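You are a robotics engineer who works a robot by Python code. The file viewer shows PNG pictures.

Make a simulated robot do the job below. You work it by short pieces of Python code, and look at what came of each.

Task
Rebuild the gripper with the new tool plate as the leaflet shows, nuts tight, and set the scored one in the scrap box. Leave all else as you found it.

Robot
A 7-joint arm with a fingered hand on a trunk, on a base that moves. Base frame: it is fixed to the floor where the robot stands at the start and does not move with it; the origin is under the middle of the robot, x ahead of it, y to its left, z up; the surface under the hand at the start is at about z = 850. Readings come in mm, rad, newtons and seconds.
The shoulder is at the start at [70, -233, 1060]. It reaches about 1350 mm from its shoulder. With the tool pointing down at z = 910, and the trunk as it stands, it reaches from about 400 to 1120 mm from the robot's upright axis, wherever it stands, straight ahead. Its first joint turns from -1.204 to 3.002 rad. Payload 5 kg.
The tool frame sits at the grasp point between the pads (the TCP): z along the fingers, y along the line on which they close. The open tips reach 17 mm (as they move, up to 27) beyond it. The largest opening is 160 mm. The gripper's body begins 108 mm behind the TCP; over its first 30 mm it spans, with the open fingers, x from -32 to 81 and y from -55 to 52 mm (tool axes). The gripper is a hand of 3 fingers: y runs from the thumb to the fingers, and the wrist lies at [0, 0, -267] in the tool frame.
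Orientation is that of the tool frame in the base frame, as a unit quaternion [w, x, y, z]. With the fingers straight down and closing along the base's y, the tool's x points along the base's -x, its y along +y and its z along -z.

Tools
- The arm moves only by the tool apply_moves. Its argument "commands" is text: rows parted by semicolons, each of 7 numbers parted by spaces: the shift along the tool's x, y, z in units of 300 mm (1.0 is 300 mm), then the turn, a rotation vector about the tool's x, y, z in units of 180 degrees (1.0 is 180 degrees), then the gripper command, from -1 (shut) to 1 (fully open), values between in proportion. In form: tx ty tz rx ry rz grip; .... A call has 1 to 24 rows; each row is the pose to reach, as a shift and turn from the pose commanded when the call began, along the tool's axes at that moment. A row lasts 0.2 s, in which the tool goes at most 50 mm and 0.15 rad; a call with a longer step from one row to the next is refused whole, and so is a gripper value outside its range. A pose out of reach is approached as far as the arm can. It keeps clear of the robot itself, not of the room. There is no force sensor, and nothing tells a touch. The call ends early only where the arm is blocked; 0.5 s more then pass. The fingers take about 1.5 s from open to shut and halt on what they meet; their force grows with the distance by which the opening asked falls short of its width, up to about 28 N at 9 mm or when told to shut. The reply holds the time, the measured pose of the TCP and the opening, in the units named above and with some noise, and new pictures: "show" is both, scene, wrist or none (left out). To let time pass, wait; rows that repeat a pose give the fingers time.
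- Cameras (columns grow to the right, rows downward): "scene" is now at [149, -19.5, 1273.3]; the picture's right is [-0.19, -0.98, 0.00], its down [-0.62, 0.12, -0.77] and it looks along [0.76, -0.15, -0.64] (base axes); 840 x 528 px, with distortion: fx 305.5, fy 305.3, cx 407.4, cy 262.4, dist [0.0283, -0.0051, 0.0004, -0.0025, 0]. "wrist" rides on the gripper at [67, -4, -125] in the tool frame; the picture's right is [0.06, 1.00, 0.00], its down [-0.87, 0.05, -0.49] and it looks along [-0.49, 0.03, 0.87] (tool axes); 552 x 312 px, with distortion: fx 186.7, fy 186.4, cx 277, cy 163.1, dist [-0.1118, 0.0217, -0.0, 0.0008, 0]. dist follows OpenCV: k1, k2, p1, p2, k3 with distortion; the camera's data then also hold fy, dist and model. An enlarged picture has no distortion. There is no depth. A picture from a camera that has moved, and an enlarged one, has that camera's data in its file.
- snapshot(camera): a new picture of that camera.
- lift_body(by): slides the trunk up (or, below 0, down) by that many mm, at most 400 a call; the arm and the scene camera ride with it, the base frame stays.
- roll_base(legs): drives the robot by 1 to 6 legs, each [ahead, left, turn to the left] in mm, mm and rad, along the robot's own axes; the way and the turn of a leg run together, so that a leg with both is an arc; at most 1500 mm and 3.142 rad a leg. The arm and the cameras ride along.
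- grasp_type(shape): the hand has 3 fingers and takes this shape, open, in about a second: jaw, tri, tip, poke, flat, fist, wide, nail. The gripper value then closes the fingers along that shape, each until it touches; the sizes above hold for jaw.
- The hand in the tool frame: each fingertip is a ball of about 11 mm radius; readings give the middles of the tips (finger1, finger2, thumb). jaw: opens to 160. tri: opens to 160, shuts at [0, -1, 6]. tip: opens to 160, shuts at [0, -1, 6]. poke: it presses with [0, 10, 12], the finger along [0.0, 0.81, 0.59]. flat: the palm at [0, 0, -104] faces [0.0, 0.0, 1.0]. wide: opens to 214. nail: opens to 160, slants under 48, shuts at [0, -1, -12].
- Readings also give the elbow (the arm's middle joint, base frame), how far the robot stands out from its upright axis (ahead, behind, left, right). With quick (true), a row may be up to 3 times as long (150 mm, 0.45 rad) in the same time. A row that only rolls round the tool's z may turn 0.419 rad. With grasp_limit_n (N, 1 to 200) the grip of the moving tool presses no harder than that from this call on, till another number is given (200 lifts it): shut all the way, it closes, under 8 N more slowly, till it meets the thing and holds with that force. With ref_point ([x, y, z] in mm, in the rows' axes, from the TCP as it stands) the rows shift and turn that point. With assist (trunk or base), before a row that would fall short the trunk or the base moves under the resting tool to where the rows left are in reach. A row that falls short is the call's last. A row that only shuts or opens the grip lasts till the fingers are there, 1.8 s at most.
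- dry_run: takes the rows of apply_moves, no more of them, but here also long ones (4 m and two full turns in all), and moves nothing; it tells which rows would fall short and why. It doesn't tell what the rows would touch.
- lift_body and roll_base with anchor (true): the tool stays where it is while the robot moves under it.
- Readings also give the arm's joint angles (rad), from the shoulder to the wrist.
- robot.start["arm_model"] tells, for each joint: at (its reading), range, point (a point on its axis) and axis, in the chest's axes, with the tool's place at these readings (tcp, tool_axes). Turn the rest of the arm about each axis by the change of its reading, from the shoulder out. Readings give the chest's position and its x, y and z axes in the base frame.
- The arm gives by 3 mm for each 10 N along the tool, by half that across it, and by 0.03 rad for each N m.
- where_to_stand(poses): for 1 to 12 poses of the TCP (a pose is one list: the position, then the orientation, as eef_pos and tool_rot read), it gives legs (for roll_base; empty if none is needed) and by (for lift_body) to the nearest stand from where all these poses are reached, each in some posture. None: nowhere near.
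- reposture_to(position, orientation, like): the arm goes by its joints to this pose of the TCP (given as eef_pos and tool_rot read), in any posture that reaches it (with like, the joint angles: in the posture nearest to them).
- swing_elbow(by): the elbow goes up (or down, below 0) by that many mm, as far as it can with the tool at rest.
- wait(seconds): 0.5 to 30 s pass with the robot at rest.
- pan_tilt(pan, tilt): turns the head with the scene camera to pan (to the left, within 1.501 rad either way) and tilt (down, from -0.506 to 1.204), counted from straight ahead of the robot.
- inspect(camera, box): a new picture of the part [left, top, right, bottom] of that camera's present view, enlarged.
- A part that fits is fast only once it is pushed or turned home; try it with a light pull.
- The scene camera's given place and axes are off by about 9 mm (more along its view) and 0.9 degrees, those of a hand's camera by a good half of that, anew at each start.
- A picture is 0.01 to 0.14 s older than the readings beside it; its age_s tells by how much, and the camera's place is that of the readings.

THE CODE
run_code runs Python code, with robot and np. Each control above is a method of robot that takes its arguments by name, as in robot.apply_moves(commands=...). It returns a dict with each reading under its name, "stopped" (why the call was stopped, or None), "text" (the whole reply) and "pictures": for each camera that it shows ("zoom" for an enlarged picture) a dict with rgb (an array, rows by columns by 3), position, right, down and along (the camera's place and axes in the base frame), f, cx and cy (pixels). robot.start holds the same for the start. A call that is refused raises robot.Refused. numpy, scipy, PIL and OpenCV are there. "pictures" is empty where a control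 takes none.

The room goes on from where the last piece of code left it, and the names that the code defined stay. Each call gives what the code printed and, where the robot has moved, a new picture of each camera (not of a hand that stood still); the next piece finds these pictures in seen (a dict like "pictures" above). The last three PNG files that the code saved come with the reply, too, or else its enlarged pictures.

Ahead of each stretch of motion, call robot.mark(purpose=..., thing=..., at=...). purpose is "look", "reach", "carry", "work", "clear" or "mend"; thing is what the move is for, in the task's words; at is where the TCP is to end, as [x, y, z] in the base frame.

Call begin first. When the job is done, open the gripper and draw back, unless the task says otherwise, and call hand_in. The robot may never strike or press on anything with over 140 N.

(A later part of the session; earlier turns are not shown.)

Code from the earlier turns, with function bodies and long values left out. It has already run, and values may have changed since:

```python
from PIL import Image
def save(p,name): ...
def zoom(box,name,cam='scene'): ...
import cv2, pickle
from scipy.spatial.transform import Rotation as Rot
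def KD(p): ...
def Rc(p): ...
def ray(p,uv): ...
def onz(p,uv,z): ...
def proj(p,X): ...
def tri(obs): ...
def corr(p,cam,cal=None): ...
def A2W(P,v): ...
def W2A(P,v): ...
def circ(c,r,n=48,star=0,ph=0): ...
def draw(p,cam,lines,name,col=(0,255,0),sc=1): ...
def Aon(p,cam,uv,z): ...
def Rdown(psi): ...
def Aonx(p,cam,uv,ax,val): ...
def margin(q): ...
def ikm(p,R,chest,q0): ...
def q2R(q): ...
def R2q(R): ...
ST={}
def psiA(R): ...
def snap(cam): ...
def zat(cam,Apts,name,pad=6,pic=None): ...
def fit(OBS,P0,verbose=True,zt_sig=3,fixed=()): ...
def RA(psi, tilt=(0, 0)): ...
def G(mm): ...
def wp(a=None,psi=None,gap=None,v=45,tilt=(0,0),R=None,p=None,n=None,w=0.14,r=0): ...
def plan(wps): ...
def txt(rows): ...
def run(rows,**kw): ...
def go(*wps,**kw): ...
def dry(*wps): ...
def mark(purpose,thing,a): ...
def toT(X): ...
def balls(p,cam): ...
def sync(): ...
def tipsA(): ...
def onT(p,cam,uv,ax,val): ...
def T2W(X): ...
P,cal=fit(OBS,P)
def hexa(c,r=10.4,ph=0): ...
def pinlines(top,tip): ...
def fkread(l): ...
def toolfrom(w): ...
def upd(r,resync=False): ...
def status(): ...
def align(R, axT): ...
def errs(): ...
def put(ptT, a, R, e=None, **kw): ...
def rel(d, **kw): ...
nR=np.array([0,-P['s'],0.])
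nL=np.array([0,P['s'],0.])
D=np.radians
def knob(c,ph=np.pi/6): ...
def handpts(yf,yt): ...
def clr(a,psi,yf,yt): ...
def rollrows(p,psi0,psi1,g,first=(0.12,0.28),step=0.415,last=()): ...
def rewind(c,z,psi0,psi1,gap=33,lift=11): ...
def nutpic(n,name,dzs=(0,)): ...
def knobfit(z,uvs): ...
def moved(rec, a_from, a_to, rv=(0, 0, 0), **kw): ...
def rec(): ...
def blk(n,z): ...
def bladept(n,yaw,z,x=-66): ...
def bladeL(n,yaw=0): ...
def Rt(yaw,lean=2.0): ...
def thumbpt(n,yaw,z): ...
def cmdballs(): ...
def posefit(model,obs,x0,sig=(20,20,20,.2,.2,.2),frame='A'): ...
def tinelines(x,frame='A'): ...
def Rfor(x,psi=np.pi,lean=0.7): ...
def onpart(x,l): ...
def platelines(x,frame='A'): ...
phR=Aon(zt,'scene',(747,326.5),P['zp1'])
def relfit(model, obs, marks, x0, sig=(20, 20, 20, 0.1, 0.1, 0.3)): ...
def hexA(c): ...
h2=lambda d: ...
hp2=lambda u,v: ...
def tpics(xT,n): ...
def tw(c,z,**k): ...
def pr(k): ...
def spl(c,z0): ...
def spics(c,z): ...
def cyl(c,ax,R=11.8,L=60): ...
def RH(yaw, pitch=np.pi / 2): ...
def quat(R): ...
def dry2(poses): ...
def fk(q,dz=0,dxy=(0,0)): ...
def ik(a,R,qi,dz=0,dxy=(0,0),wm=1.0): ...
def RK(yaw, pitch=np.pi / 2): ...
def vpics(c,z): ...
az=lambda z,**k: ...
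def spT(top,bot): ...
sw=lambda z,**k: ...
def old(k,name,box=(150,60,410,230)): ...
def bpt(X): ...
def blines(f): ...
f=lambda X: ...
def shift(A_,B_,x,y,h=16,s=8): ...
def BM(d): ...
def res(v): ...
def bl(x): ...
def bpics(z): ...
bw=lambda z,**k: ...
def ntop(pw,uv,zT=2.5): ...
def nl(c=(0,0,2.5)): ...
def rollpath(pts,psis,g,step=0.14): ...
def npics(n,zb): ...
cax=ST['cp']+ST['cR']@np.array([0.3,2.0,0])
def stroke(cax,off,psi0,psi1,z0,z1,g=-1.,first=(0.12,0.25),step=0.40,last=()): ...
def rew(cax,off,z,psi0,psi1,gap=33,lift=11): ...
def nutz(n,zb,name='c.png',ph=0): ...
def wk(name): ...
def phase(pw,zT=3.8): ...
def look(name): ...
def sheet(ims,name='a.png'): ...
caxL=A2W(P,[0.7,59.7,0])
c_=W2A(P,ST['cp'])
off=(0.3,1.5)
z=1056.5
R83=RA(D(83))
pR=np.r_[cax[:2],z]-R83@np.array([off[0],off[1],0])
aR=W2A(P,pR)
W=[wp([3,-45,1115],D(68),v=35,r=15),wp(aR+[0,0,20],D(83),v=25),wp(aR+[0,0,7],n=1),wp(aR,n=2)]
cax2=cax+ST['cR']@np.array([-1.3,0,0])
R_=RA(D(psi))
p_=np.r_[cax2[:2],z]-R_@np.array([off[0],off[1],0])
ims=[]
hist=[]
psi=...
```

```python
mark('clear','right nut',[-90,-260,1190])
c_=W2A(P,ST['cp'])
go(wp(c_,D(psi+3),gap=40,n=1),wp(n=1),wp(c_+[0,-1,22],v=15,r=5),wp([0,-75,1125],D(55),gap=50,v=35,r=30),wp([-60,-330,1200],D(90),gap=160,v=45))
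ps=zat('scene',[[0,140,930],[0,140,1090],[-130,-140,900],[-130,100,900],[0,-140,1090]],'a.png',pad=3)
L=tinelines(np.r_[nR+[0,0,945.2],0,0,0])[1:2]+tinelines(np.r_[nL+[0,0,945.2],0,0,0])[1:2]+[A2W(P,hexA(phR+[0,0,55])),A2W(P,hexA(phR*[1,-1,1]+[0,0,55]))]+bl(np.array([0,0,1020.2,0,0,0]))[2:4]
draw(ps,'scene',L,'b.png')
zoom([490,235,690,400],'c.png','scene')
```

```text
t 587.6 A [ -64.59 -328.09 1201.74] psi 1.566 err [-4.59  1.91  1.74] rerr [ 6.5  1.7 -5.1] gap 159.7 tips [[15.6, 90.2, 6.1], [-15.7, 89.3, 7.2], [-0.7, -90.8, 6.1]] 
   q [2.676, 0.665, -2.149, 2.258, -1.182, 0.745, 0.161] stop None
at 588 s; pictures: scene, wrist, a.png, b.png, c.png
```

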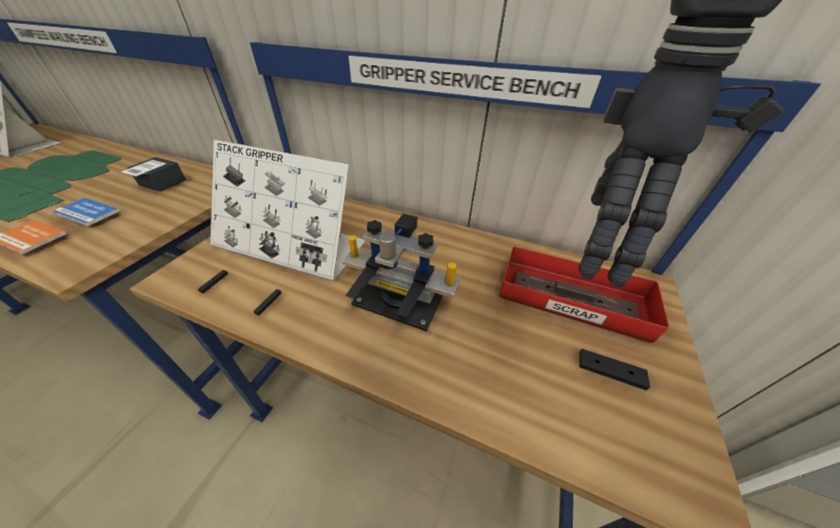

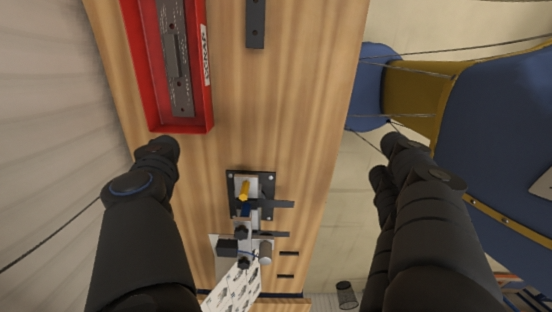

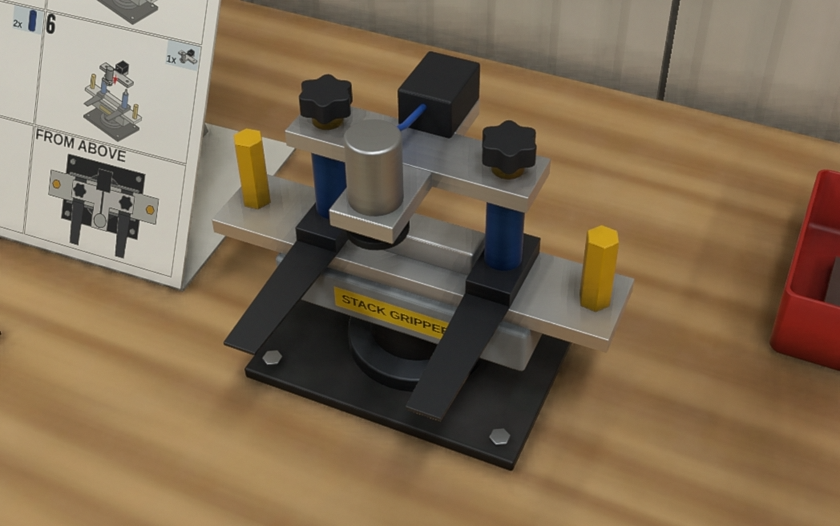

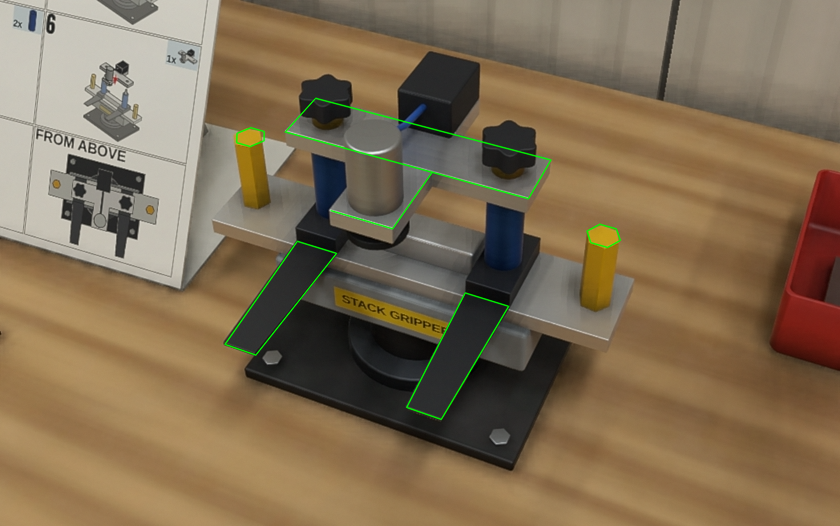

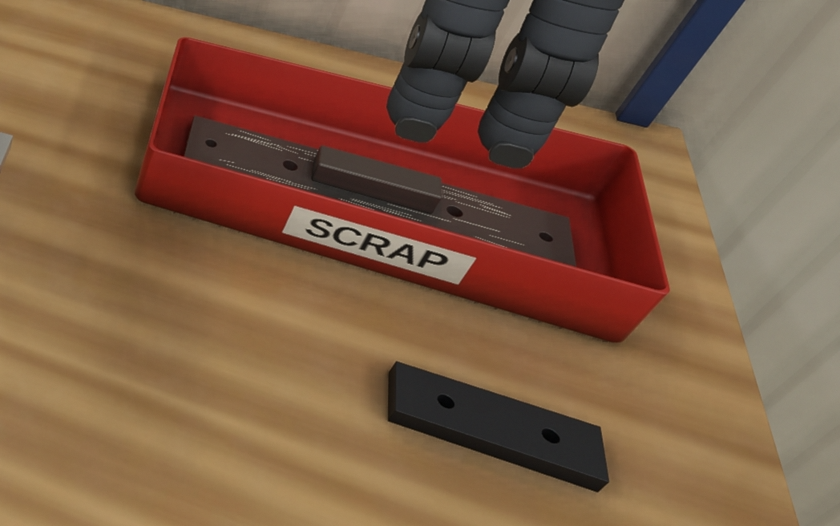

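```python
p0=robot.start['pictures']['scene']; p1=snap('scene')
bb,aa=np.meshgrid(np.arange(620,-680,-1.2),np.arange(340,-280,-1.2))
X=A2W(P,np.c_[aa.ravel(),bb.ravel(),np.full(aa.size,852.)])
out=[]
for p in (p0,p1):
    try: q=corr(p,'scene')
    except Exception as e: print(e); q=p
    uv=proj(q,X).astype(np.float32)
    out.append(cv2.remap(np.ascontiguousarray(p['rgb']),uv[:,0].reshape(aa.shape),uv[:,1].reshape(aa.shape),cv2.INTER_LINEAR))
Image.fromarray(np.vstack(out)).save('a.png')
```

```text
at 588 s; pictures: a.png
```

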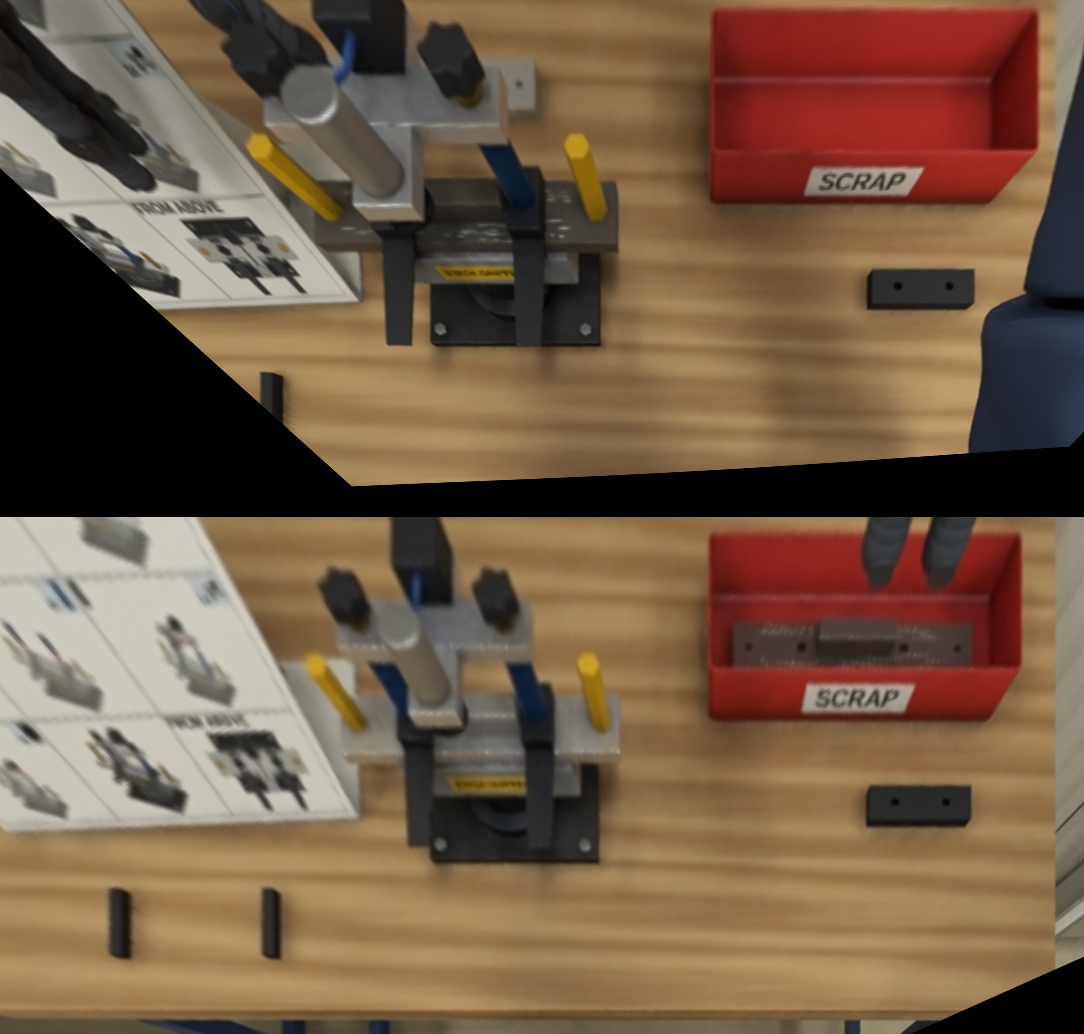

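Request:
hand_in()

```text
Handed in.
```

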